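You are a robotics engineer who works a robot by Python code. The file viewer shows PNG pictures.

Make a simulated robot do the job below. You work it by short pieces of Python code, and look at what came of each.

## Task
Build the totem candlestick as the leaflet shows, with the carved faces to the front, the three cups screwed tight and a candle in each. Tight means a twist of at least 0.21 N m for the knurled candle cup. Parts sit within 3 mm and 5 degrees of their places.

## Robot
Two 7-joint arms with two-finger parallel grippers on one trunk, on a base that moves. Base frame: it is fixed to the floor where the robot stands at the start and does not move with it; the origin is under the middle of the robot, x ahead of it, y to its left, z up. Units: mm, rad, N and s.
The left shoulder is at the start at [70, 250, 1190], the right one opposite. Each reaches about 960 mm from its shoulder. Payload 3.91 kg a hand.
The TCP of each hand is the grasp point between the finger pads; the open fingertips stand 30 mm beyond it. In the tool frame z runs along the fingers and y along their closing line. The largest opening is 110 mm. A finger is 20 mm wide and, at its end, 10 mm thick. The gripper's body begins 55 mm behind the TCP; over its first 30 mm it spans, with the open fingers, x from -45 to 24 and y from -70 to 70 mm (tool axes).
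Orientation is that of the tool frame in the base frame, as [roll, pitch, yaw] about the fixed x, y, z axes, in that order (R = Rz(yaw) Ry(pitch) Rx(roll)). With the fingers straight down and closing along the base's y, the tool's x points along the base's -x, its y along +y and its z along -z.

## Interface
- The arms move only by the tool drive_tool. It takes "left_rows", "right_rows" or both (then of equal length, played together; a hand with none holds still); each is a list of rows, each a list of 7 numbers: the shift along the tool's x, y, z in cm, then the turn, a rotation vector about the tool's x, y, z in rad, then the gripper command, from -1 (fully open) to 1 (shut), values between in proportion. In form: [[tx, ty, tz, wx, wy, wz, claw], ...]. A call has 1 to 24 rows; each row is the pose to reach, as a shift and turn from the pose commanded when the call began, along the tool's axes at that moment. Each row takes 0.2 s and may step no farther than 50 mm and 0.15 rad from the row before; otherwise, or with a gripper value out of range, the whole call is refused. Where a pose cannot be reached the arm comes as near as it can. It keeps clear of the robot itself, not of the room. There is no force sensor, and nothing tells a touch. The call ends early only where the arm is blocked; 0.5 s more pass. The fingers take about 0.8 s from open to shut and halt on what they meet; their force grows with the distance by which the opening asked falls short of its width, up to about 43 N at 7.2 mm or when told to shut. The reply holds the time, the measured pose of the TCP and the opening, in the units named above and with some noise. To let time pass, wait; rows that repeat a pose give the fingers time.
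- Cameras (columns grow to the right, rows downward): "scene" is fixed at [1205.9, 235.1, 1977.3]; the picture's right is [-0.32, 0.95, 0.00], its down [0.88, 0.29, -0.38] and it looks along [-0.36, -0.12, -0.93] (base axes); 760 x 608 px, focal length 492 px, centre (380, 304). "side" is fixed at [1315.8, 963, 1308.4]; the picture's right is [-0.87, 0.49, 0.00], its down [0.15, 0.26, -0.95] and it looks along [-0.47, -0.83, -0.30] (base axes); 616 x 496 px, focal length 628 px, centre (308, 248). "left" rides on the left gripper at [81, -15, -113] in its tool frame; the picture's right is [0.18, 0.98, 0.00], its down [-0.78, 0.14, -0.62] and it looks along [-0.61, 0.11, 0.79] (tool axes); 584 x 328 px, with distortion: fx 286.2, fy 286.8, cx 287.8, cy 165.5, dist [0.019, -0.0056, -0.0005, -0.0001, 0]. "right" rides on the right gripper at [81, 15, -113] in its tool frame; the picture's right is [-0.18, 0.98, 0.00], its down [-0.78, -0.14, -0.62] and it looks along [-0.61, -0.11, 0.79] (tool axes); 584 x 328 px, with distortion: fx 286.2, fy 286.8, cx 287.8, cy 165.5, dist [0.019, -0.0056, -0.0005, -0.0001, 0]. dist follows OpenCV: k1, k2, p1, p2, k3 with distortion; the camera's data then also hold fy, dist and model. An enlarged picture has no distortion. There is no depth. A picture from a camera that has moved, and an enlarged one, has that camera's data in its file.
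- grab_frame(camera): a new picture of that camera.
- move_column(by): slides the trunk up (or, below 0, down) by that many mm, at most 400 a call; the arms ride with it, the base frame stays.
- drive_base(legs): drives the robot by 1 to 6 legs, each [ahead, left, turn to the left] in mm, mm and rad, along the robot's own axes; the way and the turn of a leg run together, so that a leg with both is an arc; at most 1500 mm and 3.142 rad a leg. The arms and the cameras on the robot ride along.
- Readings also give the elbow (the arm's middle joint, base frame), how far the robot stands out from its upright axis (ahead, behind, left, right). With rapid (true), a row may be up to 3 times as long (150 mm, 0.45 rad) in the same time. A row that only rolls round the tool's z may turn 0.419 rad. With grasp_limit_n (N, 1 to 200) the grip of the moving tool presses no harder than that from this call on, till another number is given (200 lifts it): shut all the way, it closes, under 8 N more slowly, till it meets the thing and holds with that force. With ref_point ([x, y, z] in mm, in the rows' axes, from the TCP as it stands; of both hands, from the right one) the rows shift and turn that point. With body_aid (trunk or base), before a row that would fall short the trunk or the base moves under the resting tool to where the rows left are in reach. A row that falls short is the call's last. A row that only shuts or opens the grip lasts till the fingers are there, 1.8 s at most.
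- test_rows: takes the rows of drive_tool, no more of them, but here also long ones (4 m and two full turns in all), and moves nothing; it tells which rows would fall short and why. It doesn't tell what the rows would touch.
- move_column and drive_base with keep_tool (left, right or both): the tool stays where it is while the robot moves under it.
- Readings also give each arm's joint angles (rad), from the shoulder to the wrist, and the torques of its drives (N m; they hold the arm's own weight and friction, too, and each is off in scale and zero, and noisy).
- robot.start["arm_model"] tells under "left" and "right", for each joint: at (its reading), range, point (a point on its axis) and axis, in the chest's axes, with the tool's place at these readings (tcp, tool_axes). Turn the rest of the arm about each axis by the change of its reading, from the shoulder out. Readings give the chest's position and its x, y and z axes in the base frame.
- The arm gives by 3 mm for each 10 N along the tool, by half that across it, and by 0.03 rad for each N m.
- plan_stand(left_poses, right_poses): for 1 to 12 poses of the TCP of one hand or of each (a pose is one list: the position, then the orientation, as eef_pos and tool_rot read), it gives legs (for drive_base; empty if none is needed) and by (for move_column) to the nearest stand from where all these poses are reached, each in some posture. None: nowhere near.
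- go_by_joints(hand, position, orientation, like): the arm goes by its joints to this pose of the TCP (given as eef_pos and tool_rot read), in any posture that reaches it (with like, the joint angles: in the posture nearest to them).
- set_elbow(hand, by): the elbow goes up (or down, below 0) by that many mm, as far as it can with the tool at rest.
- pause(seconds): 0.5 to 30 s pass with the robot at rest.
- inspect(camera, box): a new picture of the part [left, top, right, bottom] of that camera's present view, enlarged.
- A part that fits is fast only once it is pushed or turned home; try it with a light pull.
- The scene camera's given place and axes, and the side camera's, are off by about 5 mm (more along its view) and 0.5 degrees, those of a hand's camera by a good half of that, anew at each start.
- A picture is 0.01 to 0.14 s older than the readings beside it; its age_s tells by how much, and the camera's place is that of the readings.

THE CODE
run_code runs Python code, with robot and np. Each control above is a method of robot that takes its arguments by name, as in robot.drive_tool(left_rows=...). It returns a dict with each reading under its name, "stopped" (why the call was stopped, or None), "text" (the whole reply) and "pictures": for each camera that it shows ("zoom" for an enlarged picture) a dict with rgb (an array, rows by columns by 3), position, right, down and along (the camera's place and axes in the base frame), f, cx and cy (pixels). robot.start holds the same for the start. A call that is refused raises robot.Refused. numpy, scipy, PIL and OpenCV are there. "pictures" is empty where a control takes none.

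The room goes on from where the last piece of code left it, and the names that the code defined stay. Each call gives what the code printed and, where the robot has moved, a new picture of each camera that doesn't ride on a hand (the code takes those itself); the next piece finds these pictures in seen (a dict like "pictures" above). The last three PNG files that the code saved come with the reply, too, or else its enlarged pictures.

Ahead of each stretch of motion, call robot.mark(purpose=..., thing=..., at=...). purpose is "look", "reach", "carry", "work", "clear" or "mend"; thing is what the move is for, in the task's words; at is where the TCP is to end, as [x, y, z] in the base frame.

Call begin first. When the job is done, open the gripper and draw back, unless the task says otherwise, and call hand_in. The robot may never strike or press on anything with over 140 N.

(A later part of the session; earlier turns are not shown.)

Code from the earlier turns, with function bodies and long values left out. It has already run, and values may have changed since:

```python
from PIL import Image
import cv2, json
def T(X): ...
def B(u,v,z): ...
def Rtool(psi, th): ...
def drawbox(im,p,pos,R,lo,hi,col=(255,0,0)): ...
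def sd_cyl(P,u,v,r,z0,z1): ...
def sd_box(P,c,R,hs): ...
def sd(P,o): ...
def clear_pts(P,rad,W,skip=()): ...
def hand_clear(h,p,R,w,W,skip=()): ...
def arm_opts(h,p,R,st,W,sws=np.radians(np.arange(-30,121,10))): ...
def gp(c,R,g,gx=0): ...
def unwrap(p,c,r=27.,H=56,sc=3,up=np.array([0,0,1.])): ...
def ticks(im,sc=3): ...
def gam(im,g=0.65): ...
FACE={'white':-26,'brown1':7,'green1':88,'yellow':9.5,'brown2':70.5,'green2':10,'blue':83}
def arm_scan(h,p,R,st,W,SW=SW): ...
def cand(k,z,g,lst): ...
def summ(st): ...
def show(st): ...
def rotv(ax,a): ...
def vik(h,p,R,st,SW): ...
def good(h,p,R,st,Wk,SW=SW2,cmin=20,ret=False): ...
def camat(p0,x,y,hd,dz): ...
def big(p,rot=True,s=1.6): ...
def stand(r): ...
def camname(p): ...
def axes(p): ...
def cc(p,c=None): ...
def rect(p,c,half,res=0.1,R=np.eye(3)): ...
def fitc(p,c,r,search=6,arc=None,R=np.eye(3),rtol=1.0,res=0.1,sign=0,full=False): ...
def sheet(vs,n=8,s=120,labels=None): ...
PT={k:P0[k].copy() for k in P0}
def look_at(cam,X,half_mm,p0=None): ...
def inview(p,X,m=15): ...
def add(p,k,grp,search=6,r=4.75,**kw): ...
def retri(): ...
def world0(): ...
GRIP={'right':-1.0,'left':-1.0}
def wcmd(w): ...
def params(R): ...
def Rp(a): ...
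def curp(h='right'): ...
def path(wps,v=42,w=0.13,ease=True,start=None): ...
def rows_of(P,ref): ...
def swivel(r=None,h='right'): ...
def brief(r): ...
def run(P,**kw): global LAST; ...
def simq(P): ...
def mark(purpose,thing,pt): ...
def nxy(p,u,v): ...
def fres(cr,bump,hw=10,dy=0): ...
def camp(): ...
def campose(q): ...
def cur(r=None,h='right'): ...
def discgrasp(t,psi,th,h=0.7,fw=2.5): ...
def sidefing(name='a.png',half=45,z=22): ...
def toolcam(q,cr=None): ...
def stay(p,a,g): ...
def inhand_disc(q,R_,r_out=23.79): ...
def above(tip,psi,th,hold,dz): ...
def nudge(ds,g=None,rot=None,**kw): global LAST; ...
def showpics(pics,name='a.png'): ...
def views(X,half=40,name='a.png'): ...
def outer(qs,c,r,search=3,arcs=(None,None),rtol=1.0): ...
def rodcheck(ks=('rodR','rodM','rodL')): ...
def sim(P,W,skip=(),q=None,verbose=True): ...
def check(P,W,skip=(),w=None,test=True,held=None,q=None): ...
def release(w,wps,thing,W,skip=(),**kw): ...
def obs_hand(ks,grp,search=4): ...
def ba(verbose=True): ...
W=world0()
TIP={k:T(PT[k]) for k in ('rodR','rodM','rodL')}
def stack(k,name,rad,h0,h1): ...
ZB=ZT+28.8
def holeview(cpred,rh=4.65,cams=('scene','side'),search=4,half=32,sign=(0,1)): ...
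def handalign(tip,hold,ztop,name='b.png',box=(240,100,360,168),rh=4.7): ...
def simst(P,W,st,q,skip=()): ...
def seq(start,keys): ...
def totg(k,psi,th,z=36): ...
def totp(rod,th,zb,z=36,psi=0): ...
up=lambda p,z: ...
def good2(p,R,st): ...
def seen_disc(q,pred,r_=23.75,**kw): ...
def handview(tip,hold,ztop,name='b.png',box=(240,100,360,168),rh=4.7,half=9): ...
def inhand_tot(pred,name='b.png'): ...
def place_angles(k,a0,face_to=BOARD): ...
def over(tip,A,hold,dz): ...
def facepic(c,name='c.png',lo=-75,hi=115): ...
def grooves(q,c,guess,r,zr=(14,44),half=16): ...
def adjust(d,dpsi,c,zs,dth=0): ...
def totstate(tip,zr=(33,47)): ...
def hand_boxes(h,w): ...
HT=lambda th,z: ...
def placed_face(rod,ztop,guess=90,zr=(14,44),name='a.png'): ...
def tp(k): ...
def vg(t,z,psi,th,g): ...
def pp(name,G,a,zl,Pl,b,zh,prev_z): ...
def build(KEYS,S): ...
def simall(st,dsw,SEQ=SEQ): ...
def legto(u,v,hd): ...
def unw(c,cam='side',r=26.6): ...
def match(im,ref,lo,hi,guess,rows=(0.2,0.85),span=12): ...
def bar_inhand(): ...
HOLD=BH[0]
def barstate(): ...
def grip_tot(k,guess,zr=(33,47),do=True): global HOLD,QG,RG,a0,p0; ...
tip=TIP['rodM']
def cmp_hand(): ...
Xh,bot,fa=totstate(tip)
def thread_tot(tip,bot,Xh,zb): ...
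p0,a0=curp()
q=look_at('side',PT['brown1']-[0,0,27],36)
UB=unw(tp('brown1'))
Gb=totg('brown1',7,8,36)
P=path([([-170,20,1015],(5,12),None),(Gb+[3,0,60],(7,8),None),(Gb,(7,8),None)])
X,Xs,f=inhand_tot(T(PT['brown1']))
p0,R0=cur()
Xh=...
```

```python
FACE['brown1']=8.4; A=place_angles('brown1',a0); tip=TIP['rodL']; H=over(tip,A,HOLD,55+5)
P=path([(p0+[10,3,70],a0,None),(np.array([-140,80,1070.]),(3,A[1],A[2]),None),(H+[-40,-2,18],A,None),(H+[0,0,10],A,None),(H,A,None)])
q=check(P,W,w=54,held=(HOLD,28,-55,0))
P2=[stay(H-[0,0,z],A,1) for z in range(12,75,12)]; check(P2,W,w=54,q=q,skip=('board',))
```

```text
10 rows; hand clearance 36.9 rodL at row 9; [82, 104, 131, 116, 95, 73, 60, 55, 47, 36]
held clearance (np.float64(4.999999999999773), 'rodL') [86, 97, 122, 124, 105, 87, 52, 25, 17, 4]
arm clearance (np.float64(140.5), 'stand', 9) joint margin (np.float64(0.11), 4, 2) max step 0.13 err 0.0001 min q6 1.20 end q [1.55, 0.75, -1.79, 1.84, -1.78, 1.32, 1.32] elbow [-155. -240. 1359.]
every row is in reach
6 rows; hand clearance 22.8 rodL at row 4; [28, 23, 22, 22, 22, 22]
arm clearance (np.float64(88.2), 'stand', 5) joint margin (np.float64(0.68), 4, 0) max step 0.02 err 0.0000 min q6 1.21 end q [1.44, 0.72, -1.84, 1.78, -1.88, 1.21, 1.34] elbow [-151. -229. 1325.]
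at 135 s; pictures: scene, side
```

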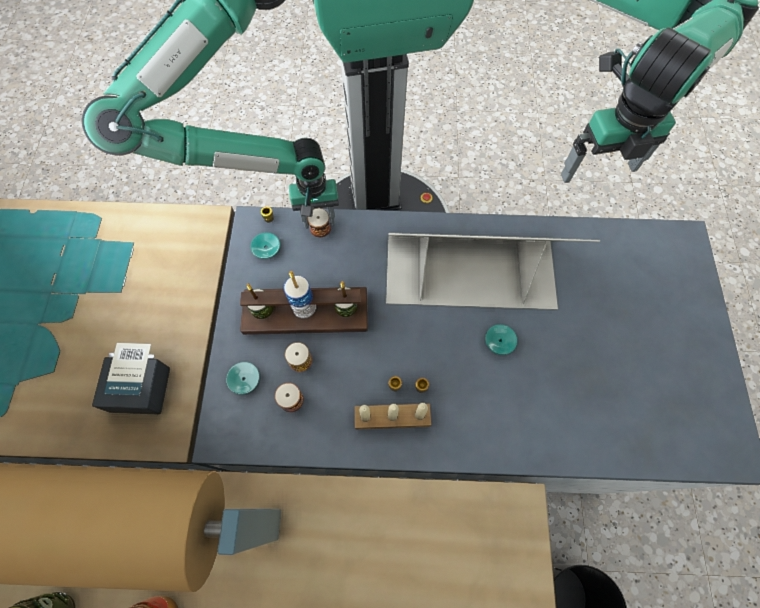

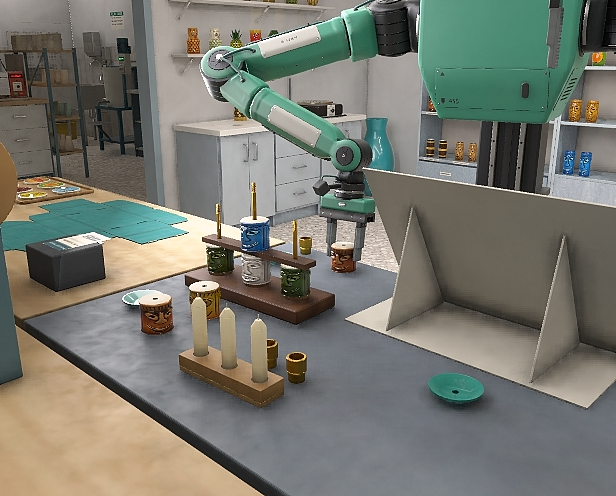

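```python
mark('carry','brown totem onto the left rod',over([tip[0],tip[1],ZB],A,HOLD,126)); run(P)
Xh,bot,fa=totstate(tip); cmp_hand(); print(match(unw(Xh),UB,15,60,-8))
```

```text
t 137.2 stop None tcp [  -5.9  100.2 1087.5] ang [-0.88  8.09 -0.05] w 54.4 sw 7 q [1.54, 0.76, -1.77, 1.86, -1.8, 1.33, 1.33] tq [16.93, 1.74, 9.75, 0.69, -0.49, -0.27, 0.07] chz 1370.7
top-tip [ 0.42  1.18 59.9 ] [0.05 0.05] bottom-tip [0.77 1.03 4.9 ] grooves (np.float64(80.7), np.float64(99.2)) face -0.0
(np.float64(-8.5), 0.9374251961708069)
at 137 s; pictures: scene, side, a.png, b.png
```

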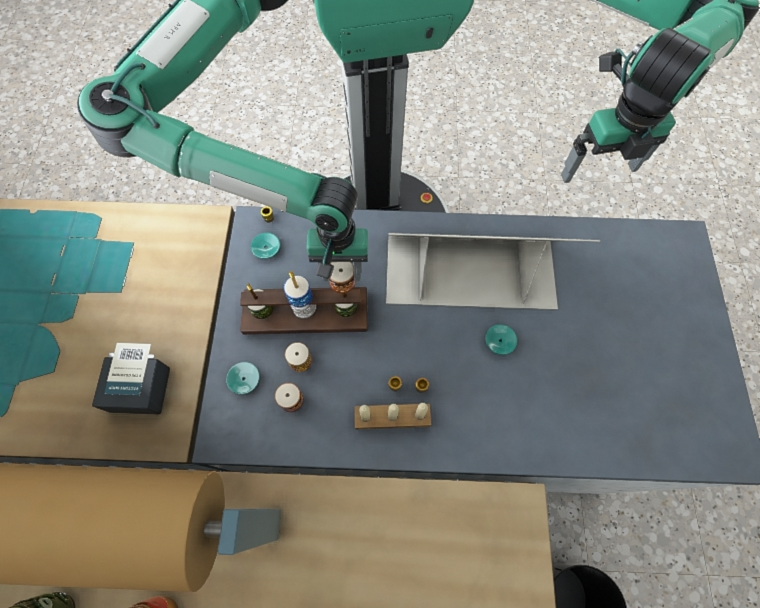

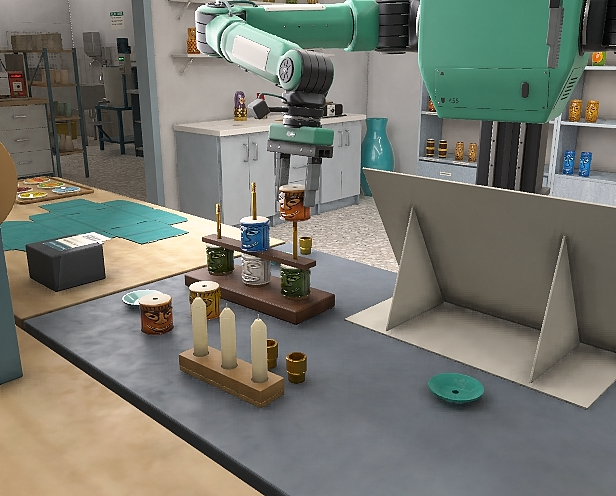

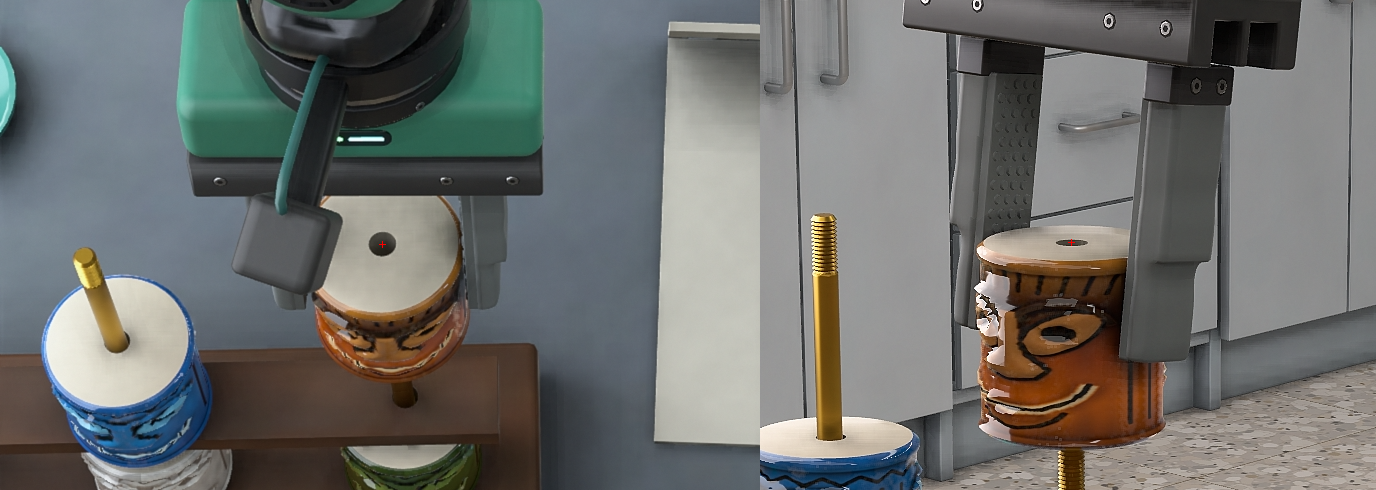

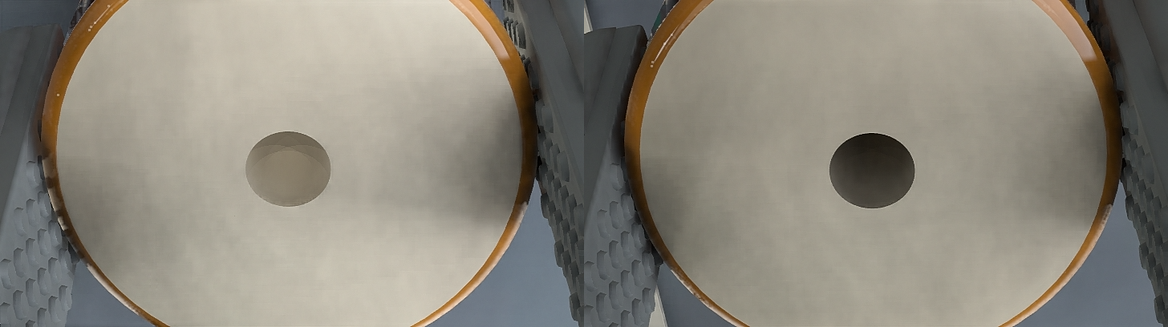

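```python
if thread_tot(tip,bot,Xh,ZB+71):
    p0,a0=curp(); print(p0+cur()[1]@HOLD); qs=views(p0+cur()[1]@HOLD-[0,0,27],45,'c.png'); stack('rodL','brownL',28,71,126); rodcheck(('rodM','rodR'))
    print(match(unw(tp('brown2')),UB,-25,30,62))
    g0=GRIP['right']; GRIP['right']=wcmd(70)
    for th in (15,22):
        Gb=totg('brown2',70.5,th,36)
        P=path([(p0+[0,0,75],(2,9),None),([110,70,1105],(28,12),None),(up(Gb,1020),(68,th),None),(Gb+[0,0,50],(70.5,th),None),(Gb,(70.5,th),None)]); q=check(P,W,test=False)
    GRIP['right']=g0
```

```text
t 138.7 stop None tcp [  -6.6   99.2 1034.6] ang [-0.84  8.17 -0.04] w 54.4 sw 9 q [1.48, 0.74, -1.82, 1.82, -1.87, 1.25, 1.35] tq [16.74, 2.22, 8.86, 2.23, 0.08, 0.03, 0.09] chz 1365.5
top-tip [-0.61  0.27  7.54] [0.01 0.01] expected dz 7.0
t 139.6 stop None tcp [  -5.7   99.  1014.2] ang [-0.83  8.    0.08] w 54.4 sw 9 q [1.44, 0.73, -1.83, 1.8, -1.9, 1.22, 1.34] tq [16.21, 2.8, 9.08, 0.8, -0.3, -0.37, 0.06] chz 1367.2
[  -2.54081227   98.7492342  1014.96575292]
{'rodM': [[0.0, 0.0, 0.98], [0.0, 0.0, 0.99]], 'rodR': [[0.0, 0.0, 0.95], [0.0, 0.0, 0.95]]}
(np.float64(64.16666666666667), 0.6577125191688538)
15 rows; hand clearance 6.3 brownL at row 0; [6, 30, 42, 55, 68, 83, 95, 108, 115, 119, 97, 60, 21, 7, 7]
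arm clearance (np.float64(87.1), 'rodR', 14) joint margin (np.float64(0.57), 4, 14) max step 0.25 err 0.0001 min q6 1.04 end q [1.2, 0.51, -1.61, 0.61, -1.33, 1.04, -1.06] elbow [-140. -152. 1238.]
15 rows; hand clearance 6.3 brownL at row 0; [6, 31, 42, 55, 69, 83, 96, 109, 112, 119, 97, 60, 21, 7, 7]
arm clearance (np.float64(79.2), 'rodR', 14) joint margin (np.float64(0.6), 4, 14) max step 0.27 err 0.0001 min q6 0.99 end q [1.16, 0.55, -1.55, 0.64, -1.25, 0.99, -1.14] elbow [-149. -170. 1230.]
at 140 s; pictures: scene, side, a.png, b.png, c.png
```

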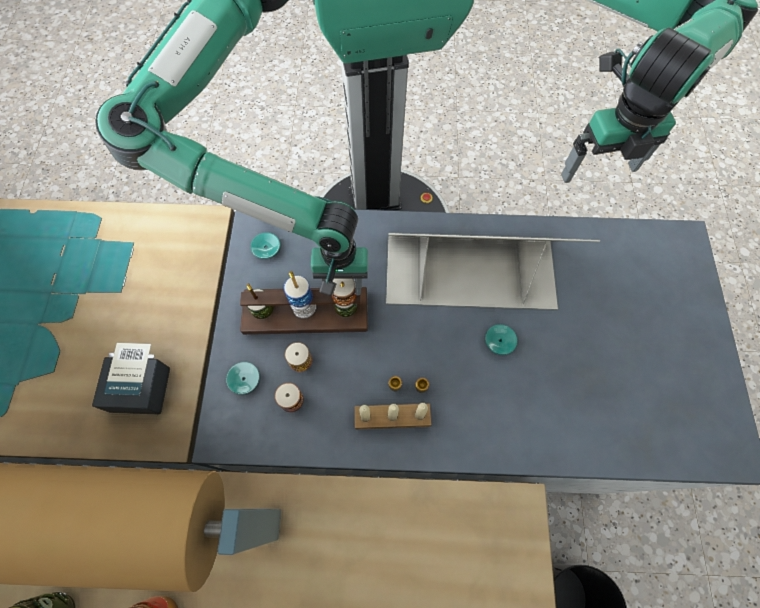

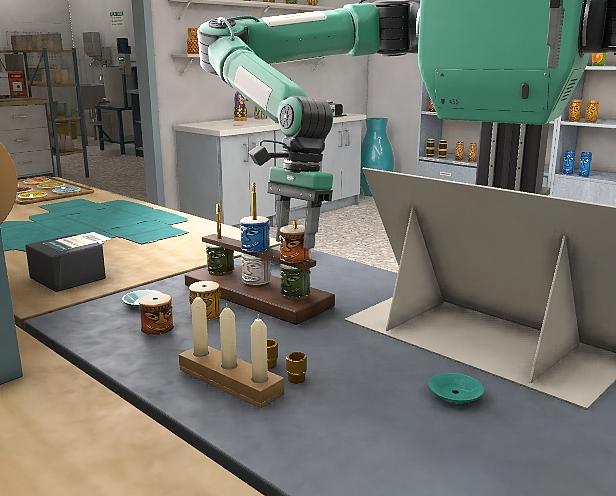

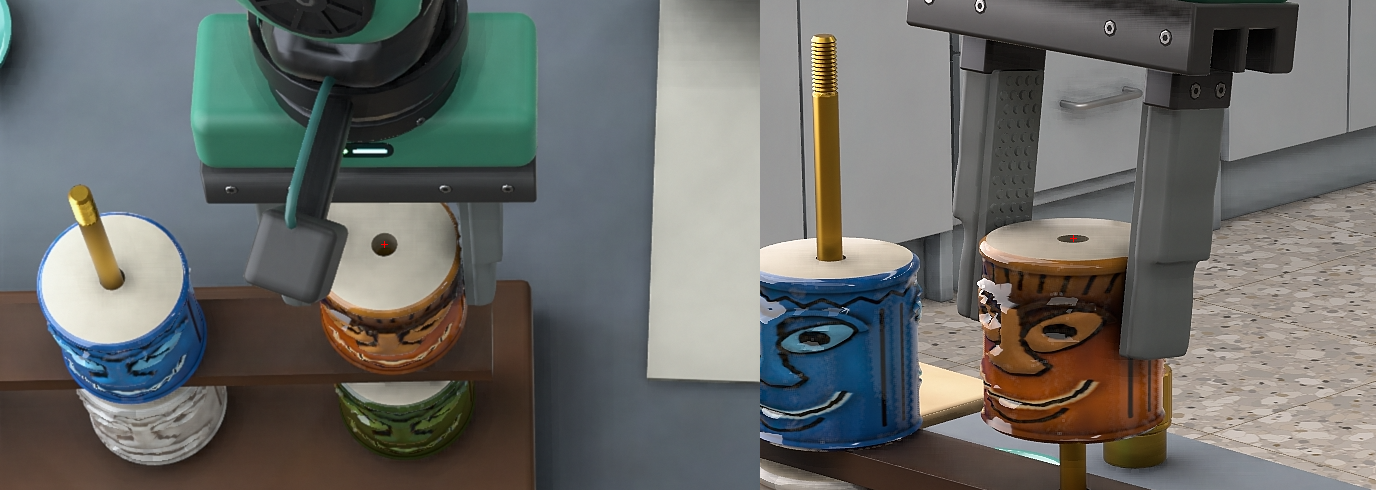

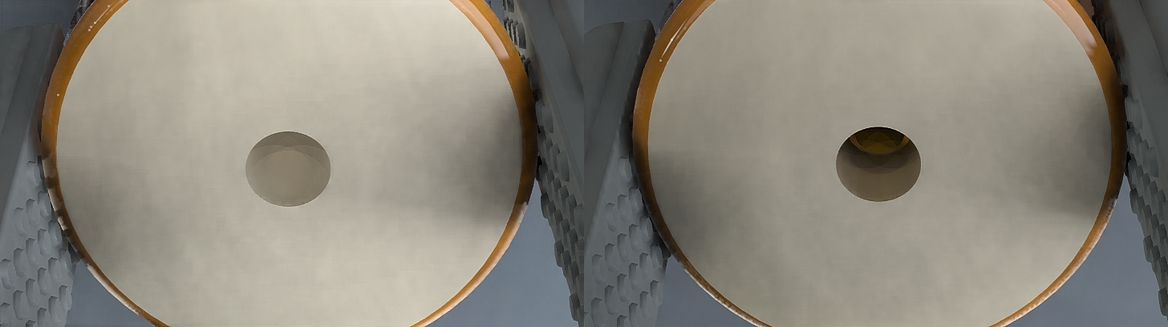

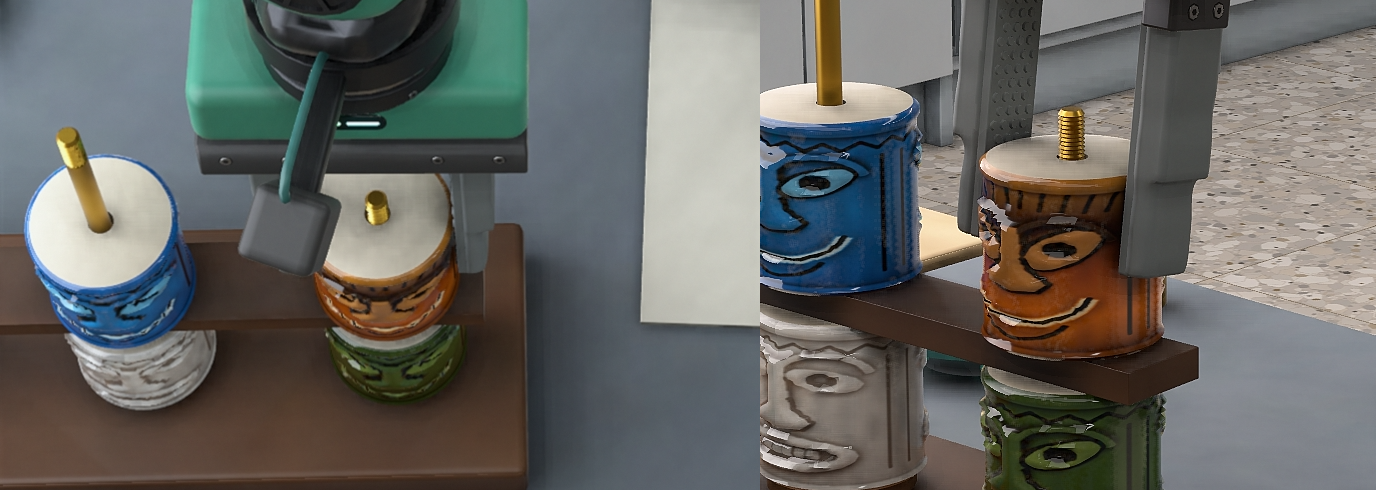

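```python
p0,a0=curp()
release(70,[(p0+[0,0,35],(0,8),None),(p0+[8,0,78],(3,9),None)],'brown totem',W,skip=('barP',))
Gb=totg('brown2',71.5,20,36)
P=path([([115,70,1100],(28,13),None),(up(Gb,1015),(69,20),None),(Gb+[0,0,50],(71.5,20),None),(Gb,(71.5,20),None)]); q=check(P,W,test=False)
mark('reach','far brown totem',Gb); run(P)
X,Xs,f=inhand_tot(T(PT['brown2'])); p0,R0=cur(); print(X,Xs,f['r'])
print('want',HT(20,36),'move by',R0@(X-HT(20,36)))
if np.linalg.norm((R0@(X-HT(20,36)))[:2])<2.5:
    Xh=grip_tot('brown2',-18); U=unw(Xh); print(match(U,UB,-25,30,62))
    Image.fromarray(ticks(gam(np.vstack([cv2.resize(x,(2160,220)) for x in (np.roll(UB,64*6,1),U)])),6)[:,800:1900]).save('c.png')
```

```text
4 rows; hand clearance 6.1 brownL at row 0; [6, 6, 31, 43]
arm clearance (np.float64(87.0), 'stand', 0) joint margin (np.float64(0.68), 4, 2) max step 0.06 err 0.0000 min q6 1.21 end q [1.55, 0.76, -1.78, 1.84, -1.79, 1.31, 1.25] elbow [-156. -241. 1359.]
t 141.3 stop None tcp [   2.9  100.  1091.4] ang [3.18 8.87 0.06] w 70.5 sw 7 q [1.54, 0.76, -1.77, 1.84, -1.81, 1.31, 1.25] tq [16.42, 2.03, 9.17, 0.85, -0.47, -0.11, 0.09] chz 1374.2
13 rows; hand clearance 7.0 brown2 at row 12; [45, 56, 70, 84, 96, 110, 112, 116, 95, 60, 20, 7, 7]
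arm clearance (np.float64(82.2), 'rodR', 12) joint margin (np.float64(0.55), 4, 12) max step 0.26 err 0.0001 min q6 1.01 end q [1.16, 0.52, -1.55, 0.59, -1.27, 1.01, -1.16] elbow [-146. -157. 1234.]
t 144.2 stop None tcp [208.9 -32.3 914.3] ang [7.122e+01 1.998e+01 2.000e-02] w 70.5 sw 2 q [1.17, 0.56, -1.54, 0.67, -1.31, 1.01, -1.1] tq [19.79, 5.49, 5.62, 0.18, 0.17, -0.46, 0.02] chz 1367.7
[7.02637015 0.0651547  0.83218404] [7.43124616 0.12822879 0.22850216] 4.695390039395649
want [ 6.49838272  0.2        -0.85415979] move by [ 0.21701388  1.05890299 -1.40439985]
t 145.6 stop None tcp [208.9 -32.1 914.4] ang [71.22 19.96  0.13] w 54.2 sw 5 q [1.17, 0.56, -1.54, 0.67, -1.31, 1.01, -1.11] tq [19.52, 5.49, 5.32, -0.24, 0.18, -0.23, 0.04] chz 1367.7
[7.14845432 0.22793345 0.49035241] [71.21659672 19.96004222  0.13420422]
[211.36591829 -29.11414729 914.24111876] [211.70909555 -24.69754175 915.95947977] [2.23 2.23]
scene (np.float64(-23.2), np.float64(-15.7)) -19.45
side (np.float64(-36.0), np.float64(-0.1)) -18.05
(np.float64(69.83333333333333), 0.6110979914665222)
at 146 s; pictures: scene, side, b.png, a.png, c.png
```

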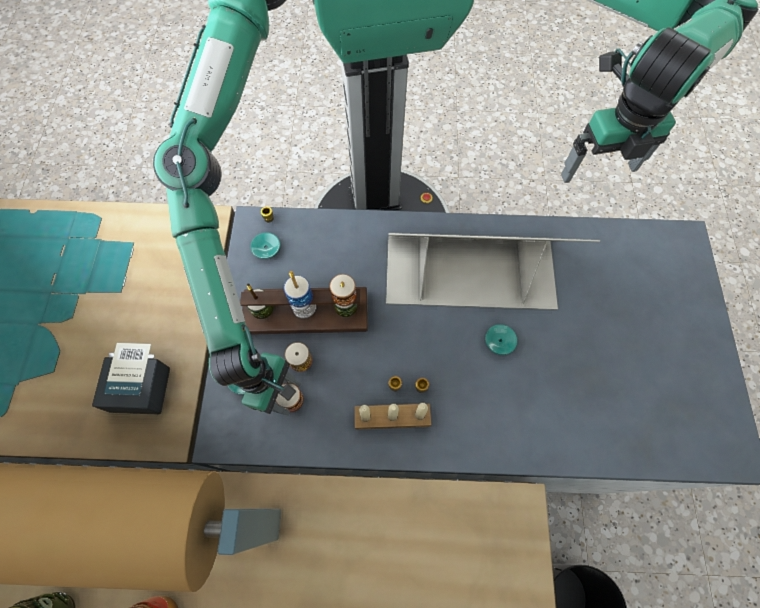

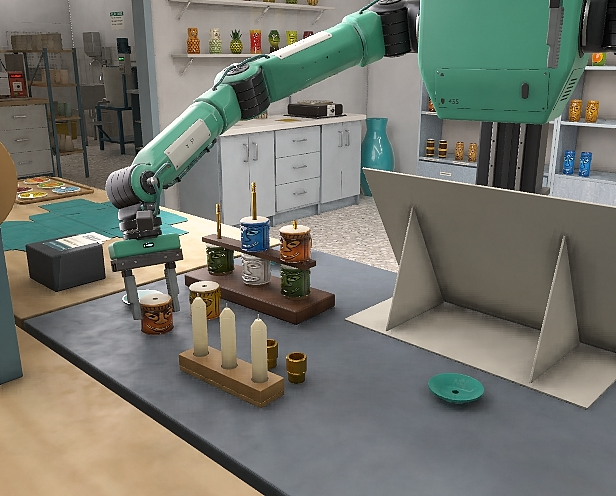

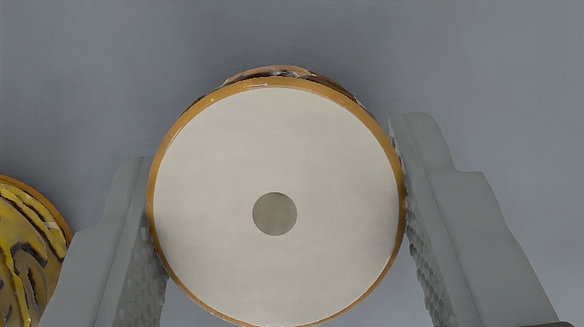

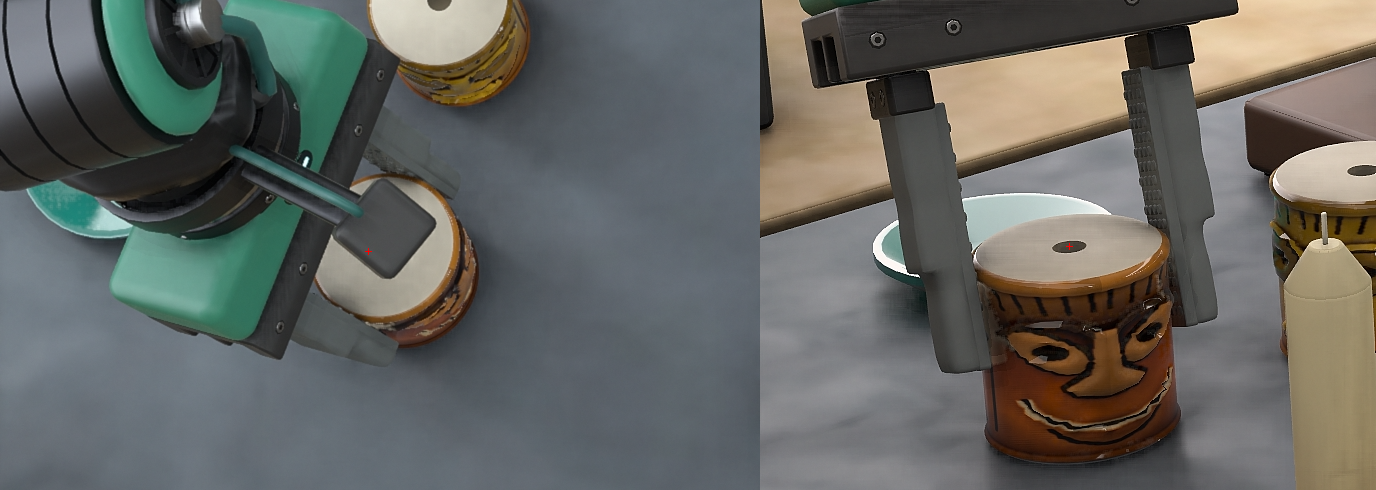

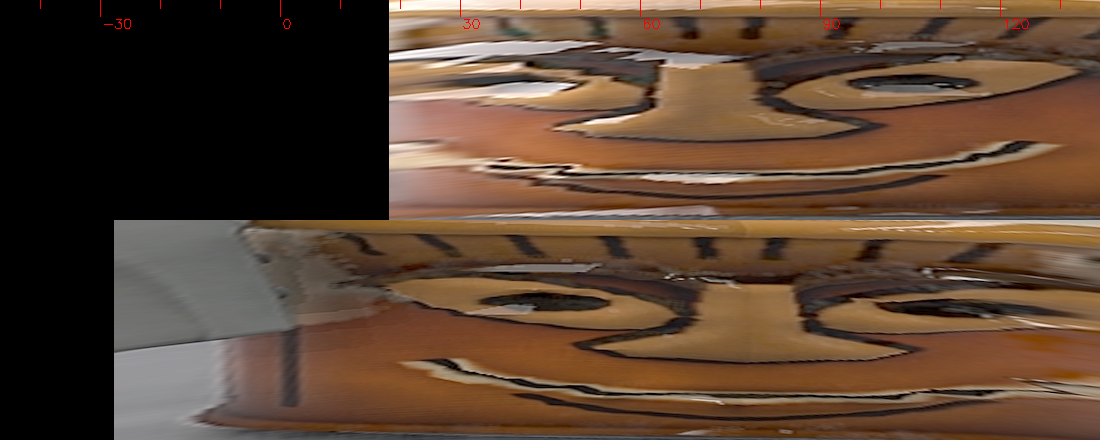

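```python
def sidecentre(c):
    q=look_at('side',B(*c),30); f=fitc(cc(q),B(*c),4.65,5,sign=1,rtol=1.5); return T(f['X'])
Xs_=sidecentre(tp('brown2')); print(Xs_); q=look_at('side',B(*Xs_)-[0,0,27],36); print(grooves(q,Xs_,-18,26.2,zr=(33,47),half=16)); m=match(unw(Xs_),UB,-25,30,62); print(m)
FACE['brown2']=71.5; A=place_angles('brown2',a0); tip=TIP['rodR']; H=over(tip,A,HOLD,55+5)
P=path([(p0+[-3,-3,80],a0,None),(np.array([135,-70,1075.]),(40,A[1],A[2]),None),(H+[35,0,19],(8,A[1],A[2]),None),(H+[0,0,11],A,None),(H,A,None)])
q=check(P,W,w=54,held=(HOLD,28,-55,0))
P2=[stay(H-[0,0,z],A,1) for z in range(12,75,12)]; check(P2,W,w=54,q=q,skip=('board',))
```

```text
[211.76628481 -24.6326901  915.95947977]
(np.float64(-20.3), np.float64(-9.1))
(np.float64(64.33333333333333), 0.6625564098358154)
14 rows; hand clearance 27.3 yellow at row 0; [27, 38, 68, 89, 103, 102, 92, 83, 79, 74, 65, 54, 45, 35]
held clearance (np.float64(5.0), 'rodR') [38, 37, 54, 70, 82, 93, 103, 92, 77, 55, 35, 23, 18, 5]
arm clearance (np.float64(98.6), 'rodR', 0) joint margin (np.float64(0.49), 4, 12) max step 0.21 err 0.0000 min q6 1.00 end q [1.47, 1.27, -1.74, 2.02, -2.02, 1.15, 1.04] elbow [-299. -382. 1351.]
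every row is in reach
6 rows; hand clearance 22.7 rodR at row 2; [27, 23, 22, 22, 22, 22]
arm clearance (np.float64(115.8), 'rodM', 5) joint margin (np.float64(0.5), 4, 0) max step 0.02 err 0.0000 min q6 1.02 end q [1.36, 1.21, -1.8, 1.95, -2.14, 1.02, 1.11] elbow [-285. -372. 1331.]
at 146 s; pictures: scene, side, 553_zoom.png, 554_zoom.png, 555_zoom.png
```

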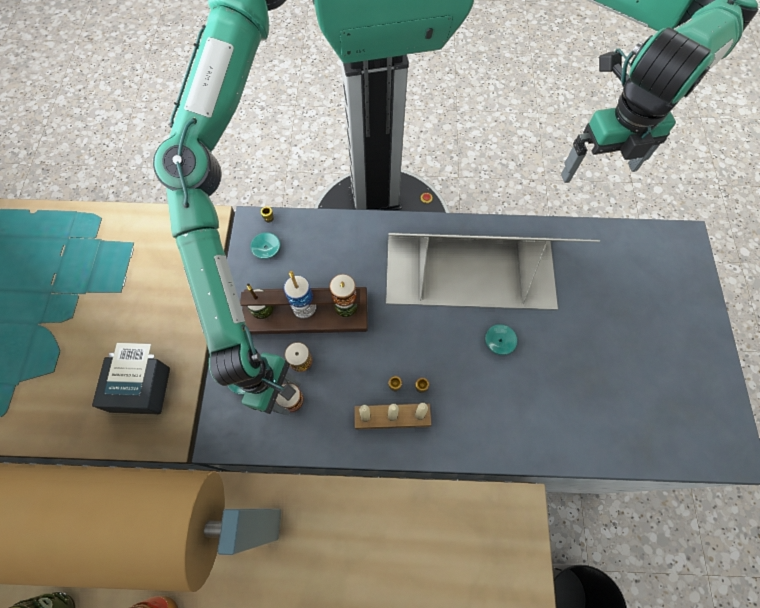

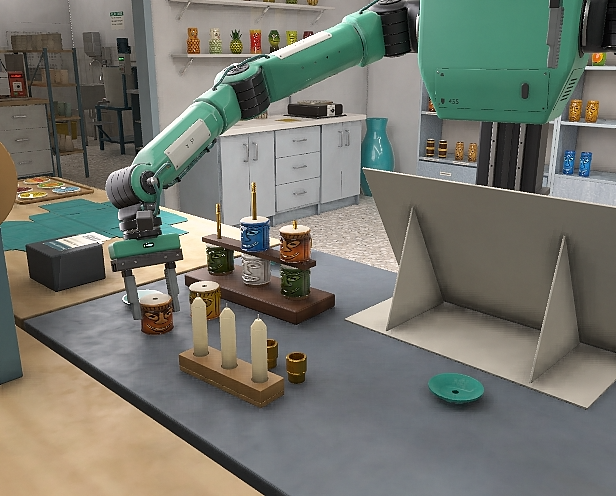

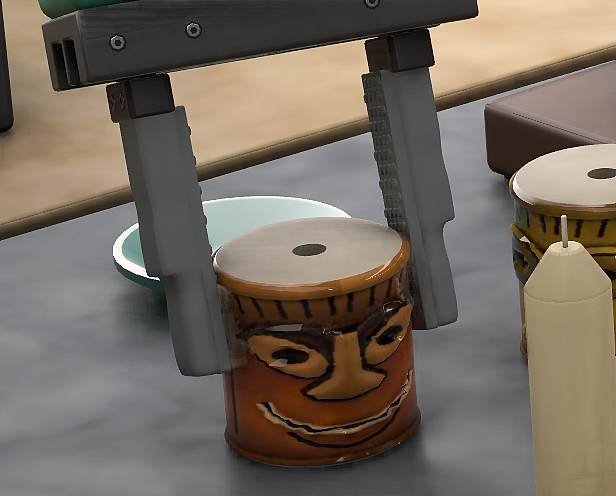

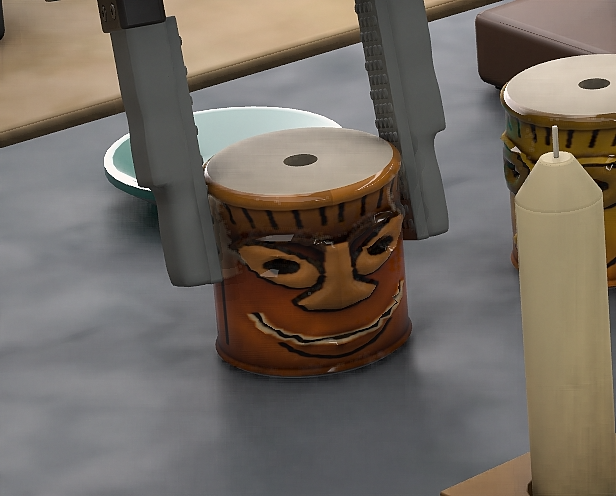

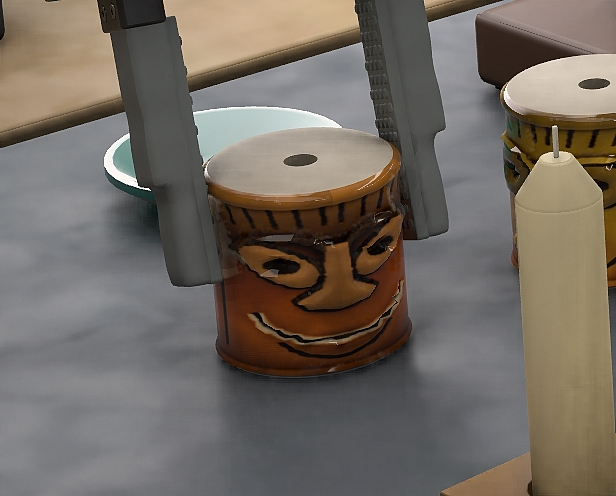

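```python
mark('carry','second brown totem onto the right rod',over([tip[0],tip[1],ZB],A,HOLD,126)); run(P)
Xh,bot,fa=totstate(tip); cmp_hand(); print(match(unw(Xh),UB,15,60,-8))
```

```text
t 149.0 stop None tcp [  -7.8 -101.1 1085.5] ang [ 0.37 20.14  0.3 ] w 54.4 sw 8 q [1.43, 1.27, -1.71, 2.02, -2.04, 1.15, 1.04] tq [11.94, 4.3, 9.61, 1.39, -0.63, -0.44, 0.02] chz 1373.7
top-tip [ 0.89 -0.33 57.74] [0.05 0.05] bottom-tip [ 1.07 -0.18  2.74] grooves (np.float64(82.1), np.float64(101.2)) face 1.7
(np.float64(-7.5), 0.8769155144691467)
at 149 s; pictures: scene, side, a.png, b.png
```

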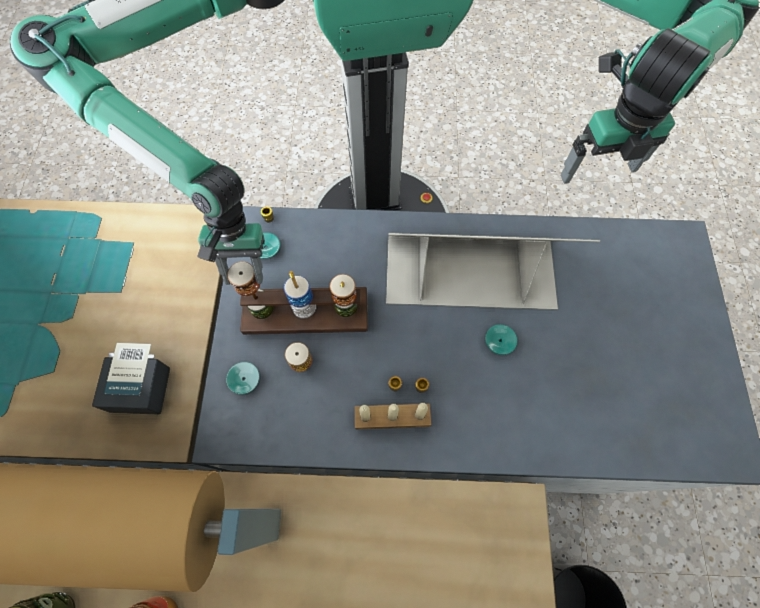

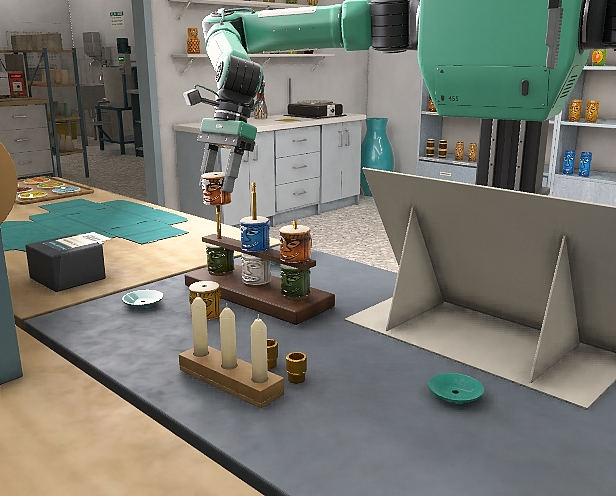

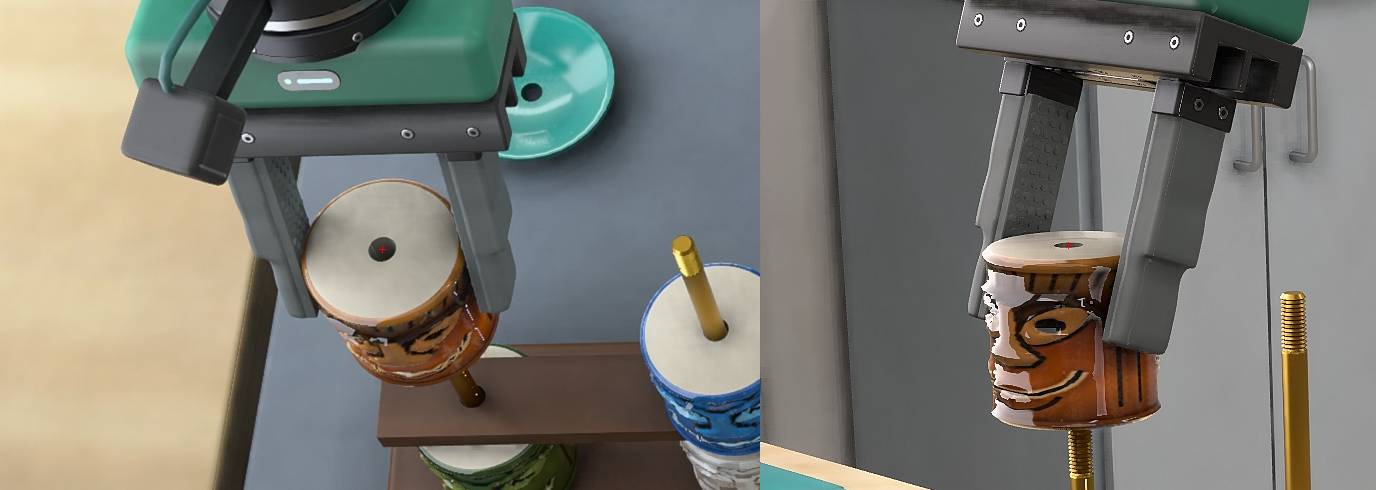

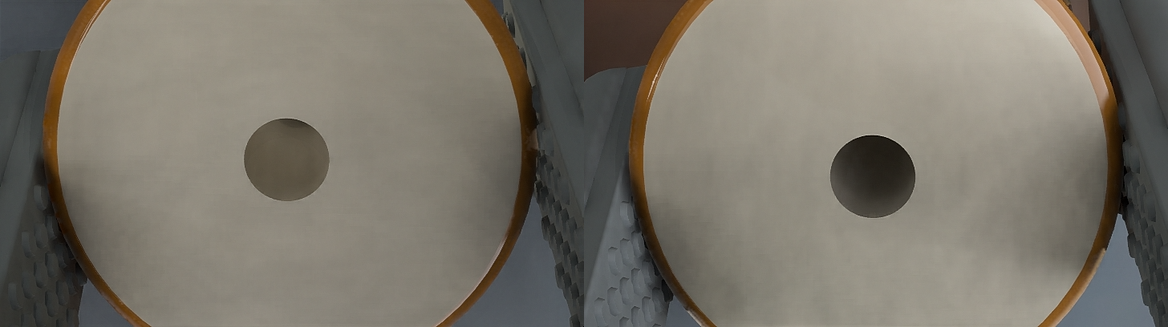

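```python
if thread_tot(tip,bot,Xh,ZB+71):
    p0,a0=curp(); print(p0+cur()[1]@HOLD); qs=views(p0+cur()[1]@HOLD-[0,0,27],45,'c.png'); stack('rodR','brownR',28,71,126); rodcheck(('rodM','rodL'))
    q=look_at('side',PT['yellow']-[0,0,27],36); print(grooves(q,tp('yellow'),100,26.2,half=18))
    g0=GRIP['right']; GRIP['right']=wcmd(70)
    for psi,th in ((10,0),(10,-8),(10,5)):
        Gb=totg('yellow',psi,th,38)
        P=path([(p0+[0,0,75],(2,18),None),([90,-60,1100],(8,4),None),(up(Gb,1040),(psi,th),None),(Gb+[0,0,50],(psi,th),None),(Gb,(psi,th),None)]); q=check(P,W,test=False)
        print(hand_clear('right',Gb,Rtool(psi,th),70,W,skip=('yellow',)))
    GRIP['right']=g0
```

```text
t 150.7 stop None tcp [  -8.6 -101.1 1035.8] ang [ 0.46 20.23  0.28] w 54.4 sw 11 q [1.41, 1.24, -1.81, 1.99, -2.12, 1.05, 1.09] tq [10.83, 4.02, 8.06, 1.89, -0.2, -0.01, 0.08] chz 1368.4
top-tip [-1.06 -0.21  8.03] [0.04 0.04] expected dz 7.0
t 151.7 stop None tcp [  -9.4  -99.8 1012.5] ang [ 0.44 20.11  0.32] w 54.4 sw 12 q [1.37, 1.22, -1.82, 1.96, -2.15, 1.01, 1.11] tq [11.86, 5.23, 9.11, 1.38, -0.58, -0.53, 0.02] chz 1368.4
[  -2.5534828   -99.99266768 1014.48554356]
{'rodM': [[0.0, 0.0, 0.92], [0.31, 8.57, 0.65]], 'rodL': [[0.36, 0.36, 0.63], [0.0, 0.0, 0.96]]}
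(np.float64(93.1), np.float64(112.1))
11 rows; hand clearance 6.5 brownR at row 0; [6, 28, 39, 46, 70, 74, 71, 65, 25, 7, 7]
arm clearance (np.float64(47.0), 'rodM', 10) joint margin (np.float64(0.51), 4, 1) max step 0.18 err 0.0000 min q6 1.05 end q [1.27, 0.64, -1.78, 1.12, -1.62, 1.12, 0.51] elbow [-151. -204. 1268.]
(np.float64(45.276947875450944), 'blueM')
11 rows; hand clearance 6.5 brownR at row 0; [6, 28, 39, 46, 71, 73, 75, 64, 24, 7, 7]
arm clearance (np.float64(55.0), 'rodM', 10) joint margin (np.float64(0.51), 4, 1) max step 0.19 err 0.0001 min q6 1.05 end q [1.27, 0.57, -1.78, 0.96, -1.51, 1.26, 0.4] elbow [-141. -175. 1263.]
(np.float64(45.32412644303858), 'board')
11 rows; hand clearance 6.5 brownR at row 0; [6, 28, 40, 45, 70, 74, 64, 60, 24, 7, 7]
arm clearance (np.float64(38.9), 'rodM', 10) joint margin (np.float64(0.51), 4, 1) max step 0.18 err 0.0001 min q6 1.04 end q [1.27, 0.68, -1.79, 1.2, -1.7, 1.04, 0.59] elbow [-158. -219. 1271.]
(np.float64(36.12436548836857), 'blueM')
at 152 s; pictures: scene, side, a.png, b.png, c.png
```

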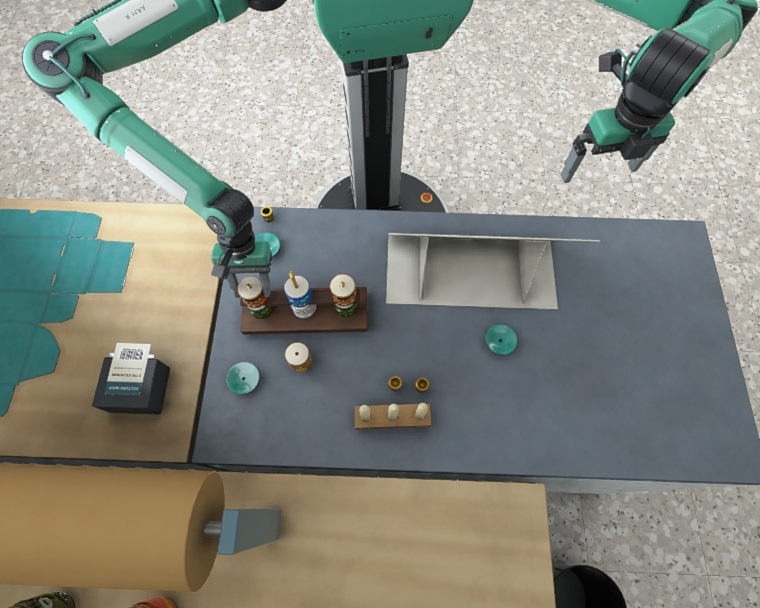

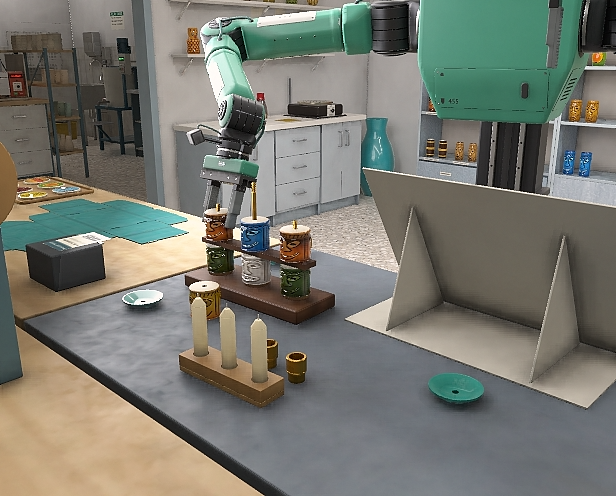

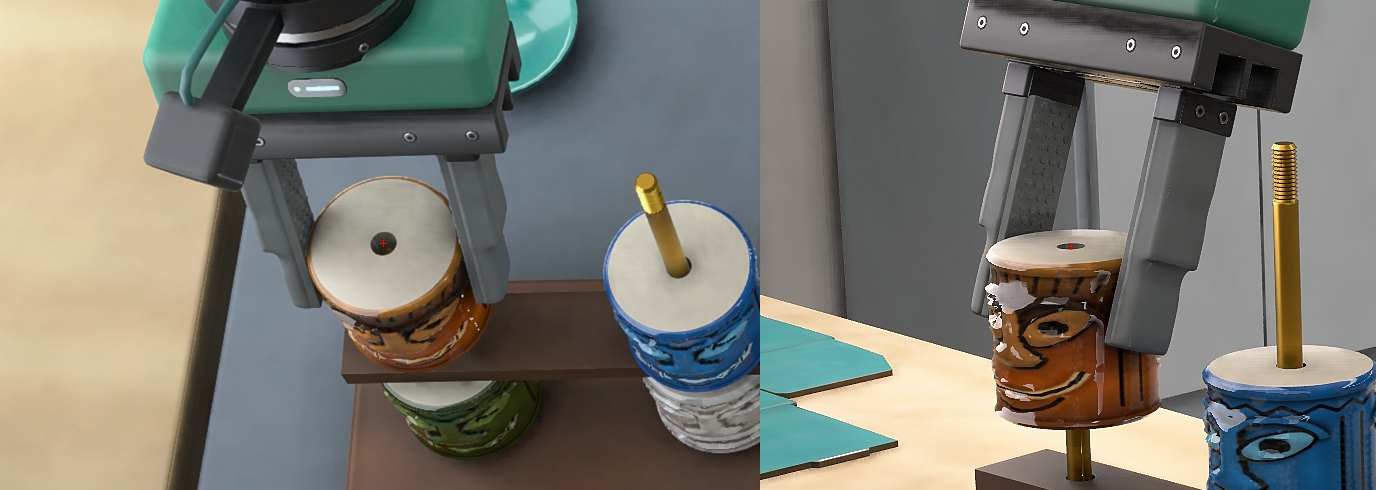

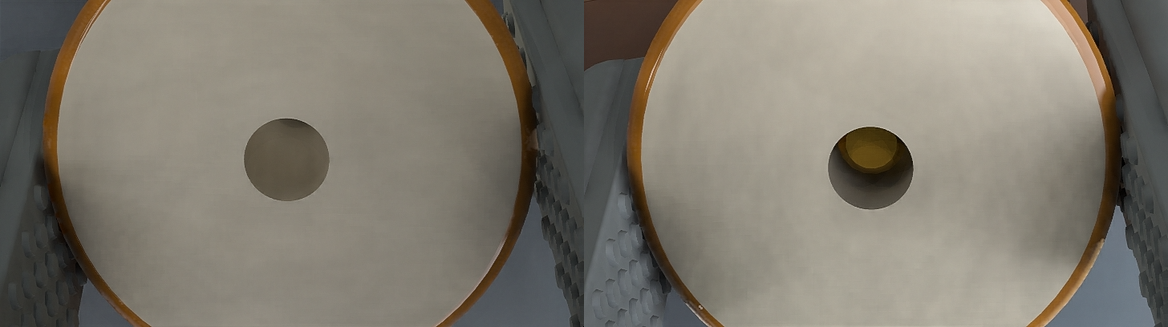

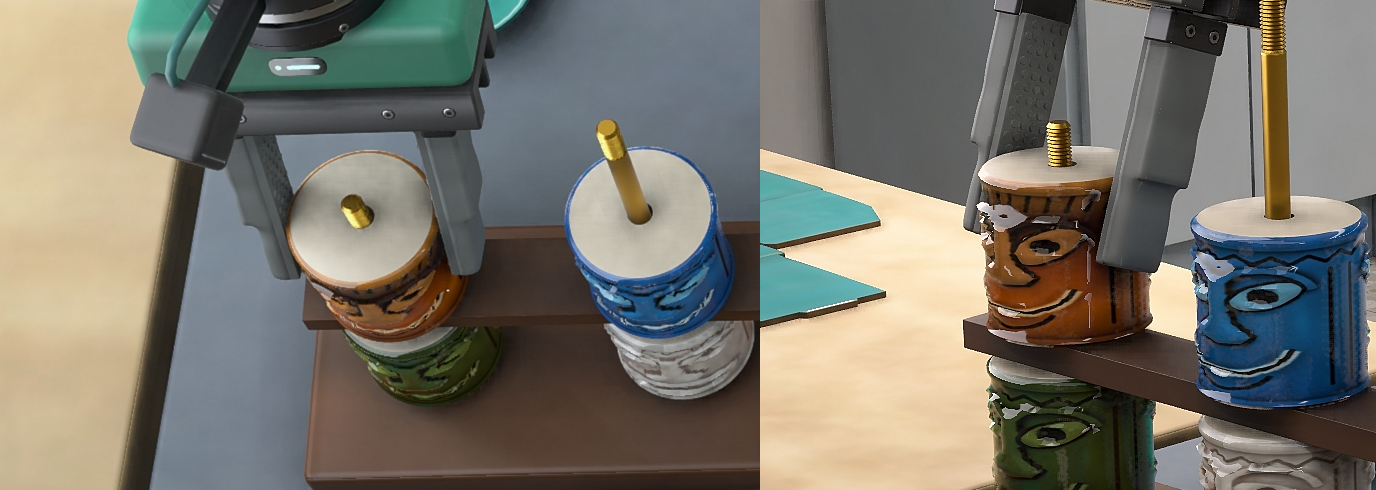

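```python
p0,a0=curp(); UY=unw(tp('yellow'))
release(70,[(p0+[-1,0,35],(0,20),None),(p0+[8,0,78],(2,17),None)],'second brown totem',W,skip=('barP',))
placed_face('rodR',ZB+126,name='d.png'); placed_face('rodL',ZB+126,name='d.png')
Gb=totg('yellow',12.5,3,38)
P=path([([95,-60,1095],(9,6),None),(up(Gb,1030),(12.5,3),None),(Gb+[0,0,50],(12.5,3),None),(Gb,(12.5,3),None)]); q=check(P,W,test=False)
mark('reach','yellow totem',Gb); run(P)
X,Xs,f=inhand_tot(T(PT['yellow'])); p0,R0=cur(); print(X,Xs,f['r'])
print('want',HT(3,38),'move by',R0@(X-HT(3,38)))
if np.linalg.norm((R0@(X-HT(3,38)))[:2])<2.5:
    Xh=grip_tot('yellow',102.6); Xs_=sidecentre(tp('yellow')); U=unw(Xs_); print(match(U,UY,55,88,0))
    Image.fromarray(ticks(gam(np.vstack([cv2.resize(x,(2160,220)) for x in (UY,U)])),6)[:,800:1900]).save('c.png')
```

```text
4 rows; hand clearance 6.5 brownR at row 0; [6, 6, 29, 42]
arm clearance (np.float64(114.9), 'rodM', 0) joint margin (np.float64(0.53), 4, 2) max step 0.12 err 0.0000 min q6 1.01 end q [1.5, 1.24, -1.76, 1.97, -1.94, 1.17, 0.97] elbow [-290. -377. 1356.]
t 153.2 stop None tcp [-8.0000e-01 -9.9900e+01  1.0922e+03] ang [ 2.09 16.86 -0.43] w 70.2 sw 7 q [1.45, 1.24, -1.7, 1.98, -1.96, 1.18, 0.97] tq [12.11, 4.12, 9.47, 1.22, -0.38, -0.2, 0.07] chz 1377.6
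rodR centre-rod [-0.02  0.02] r 25.54 grooves (np.float64(82.0), np.float64(101.3)) face 1.7
rodL centre-rod [ 0.13 -0.37] r 25.56 grooves (np.float64(82.1), np.float64(101.4)) face 1.8
9 rows; hand clearance 7.1 yellow at row 8; [42, 52, 72, 72, 65, 61, 23, 7, 7]
arm clearance (np.float64(41.6), 'rodM', 8) joint margin (np.float64(0.64), 4, 0) max step 0.17 err 0.0001 min q6 1.08 end q [1.23, 0.67, -1.74, 1.15, -1.7, 1.08, 0.5] elbow [-158. -212. 1268.]
t 155.5 stop None tcp [120.2  -7.7 915.6] ang [12.16  3.13  0.35] w 70.2 sw 9 q [1.22, 0.67, -1.7, 1.16, -1.72, 1.09, 0.51] tq [18.96, 5.6, 7.59, 0.8, -0.27, -0.26, 0.11] chz 1377.5
[-0.6854984   0.99919936 -0.46359663] [-1.00719727  0.95740139 -0.0337727 ] 4.651879387230735
want [0.88971126 0.2        0.02329791] move by [-1.39423965 -1.12107408  0.3954239 ]
t 157.0 stop None tcp [119.   -8.3 915.9] ang [12.21  2.99  0.24] w 54.3 sw 9 q [1.22, 0.67, -1.7, 1.16, -1.72, 1.09, 0.51] tq [18.3, 5.2, 7.9, 0.61, -0.17, -0.27, 0.05] chz 1377.5
[-1.32610901  0.24952657  0.22054316] [12.205477    2.99337197  0.23669382]
[115.95713289 -10.70814291 914.62858932] [118.46473015  -8.39978019 915.98027982] [0.58 0.58]
scene (np.float64(92.5), np.float64(120.5)) 106.5
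side (np.float64(94.9), np.float64(115.1)) 105.0
(np.float64(-0.16666666666666607), 0.9195364713668823)
at 157 s; pictures: scene, side, b.png, a.png, c.png
```

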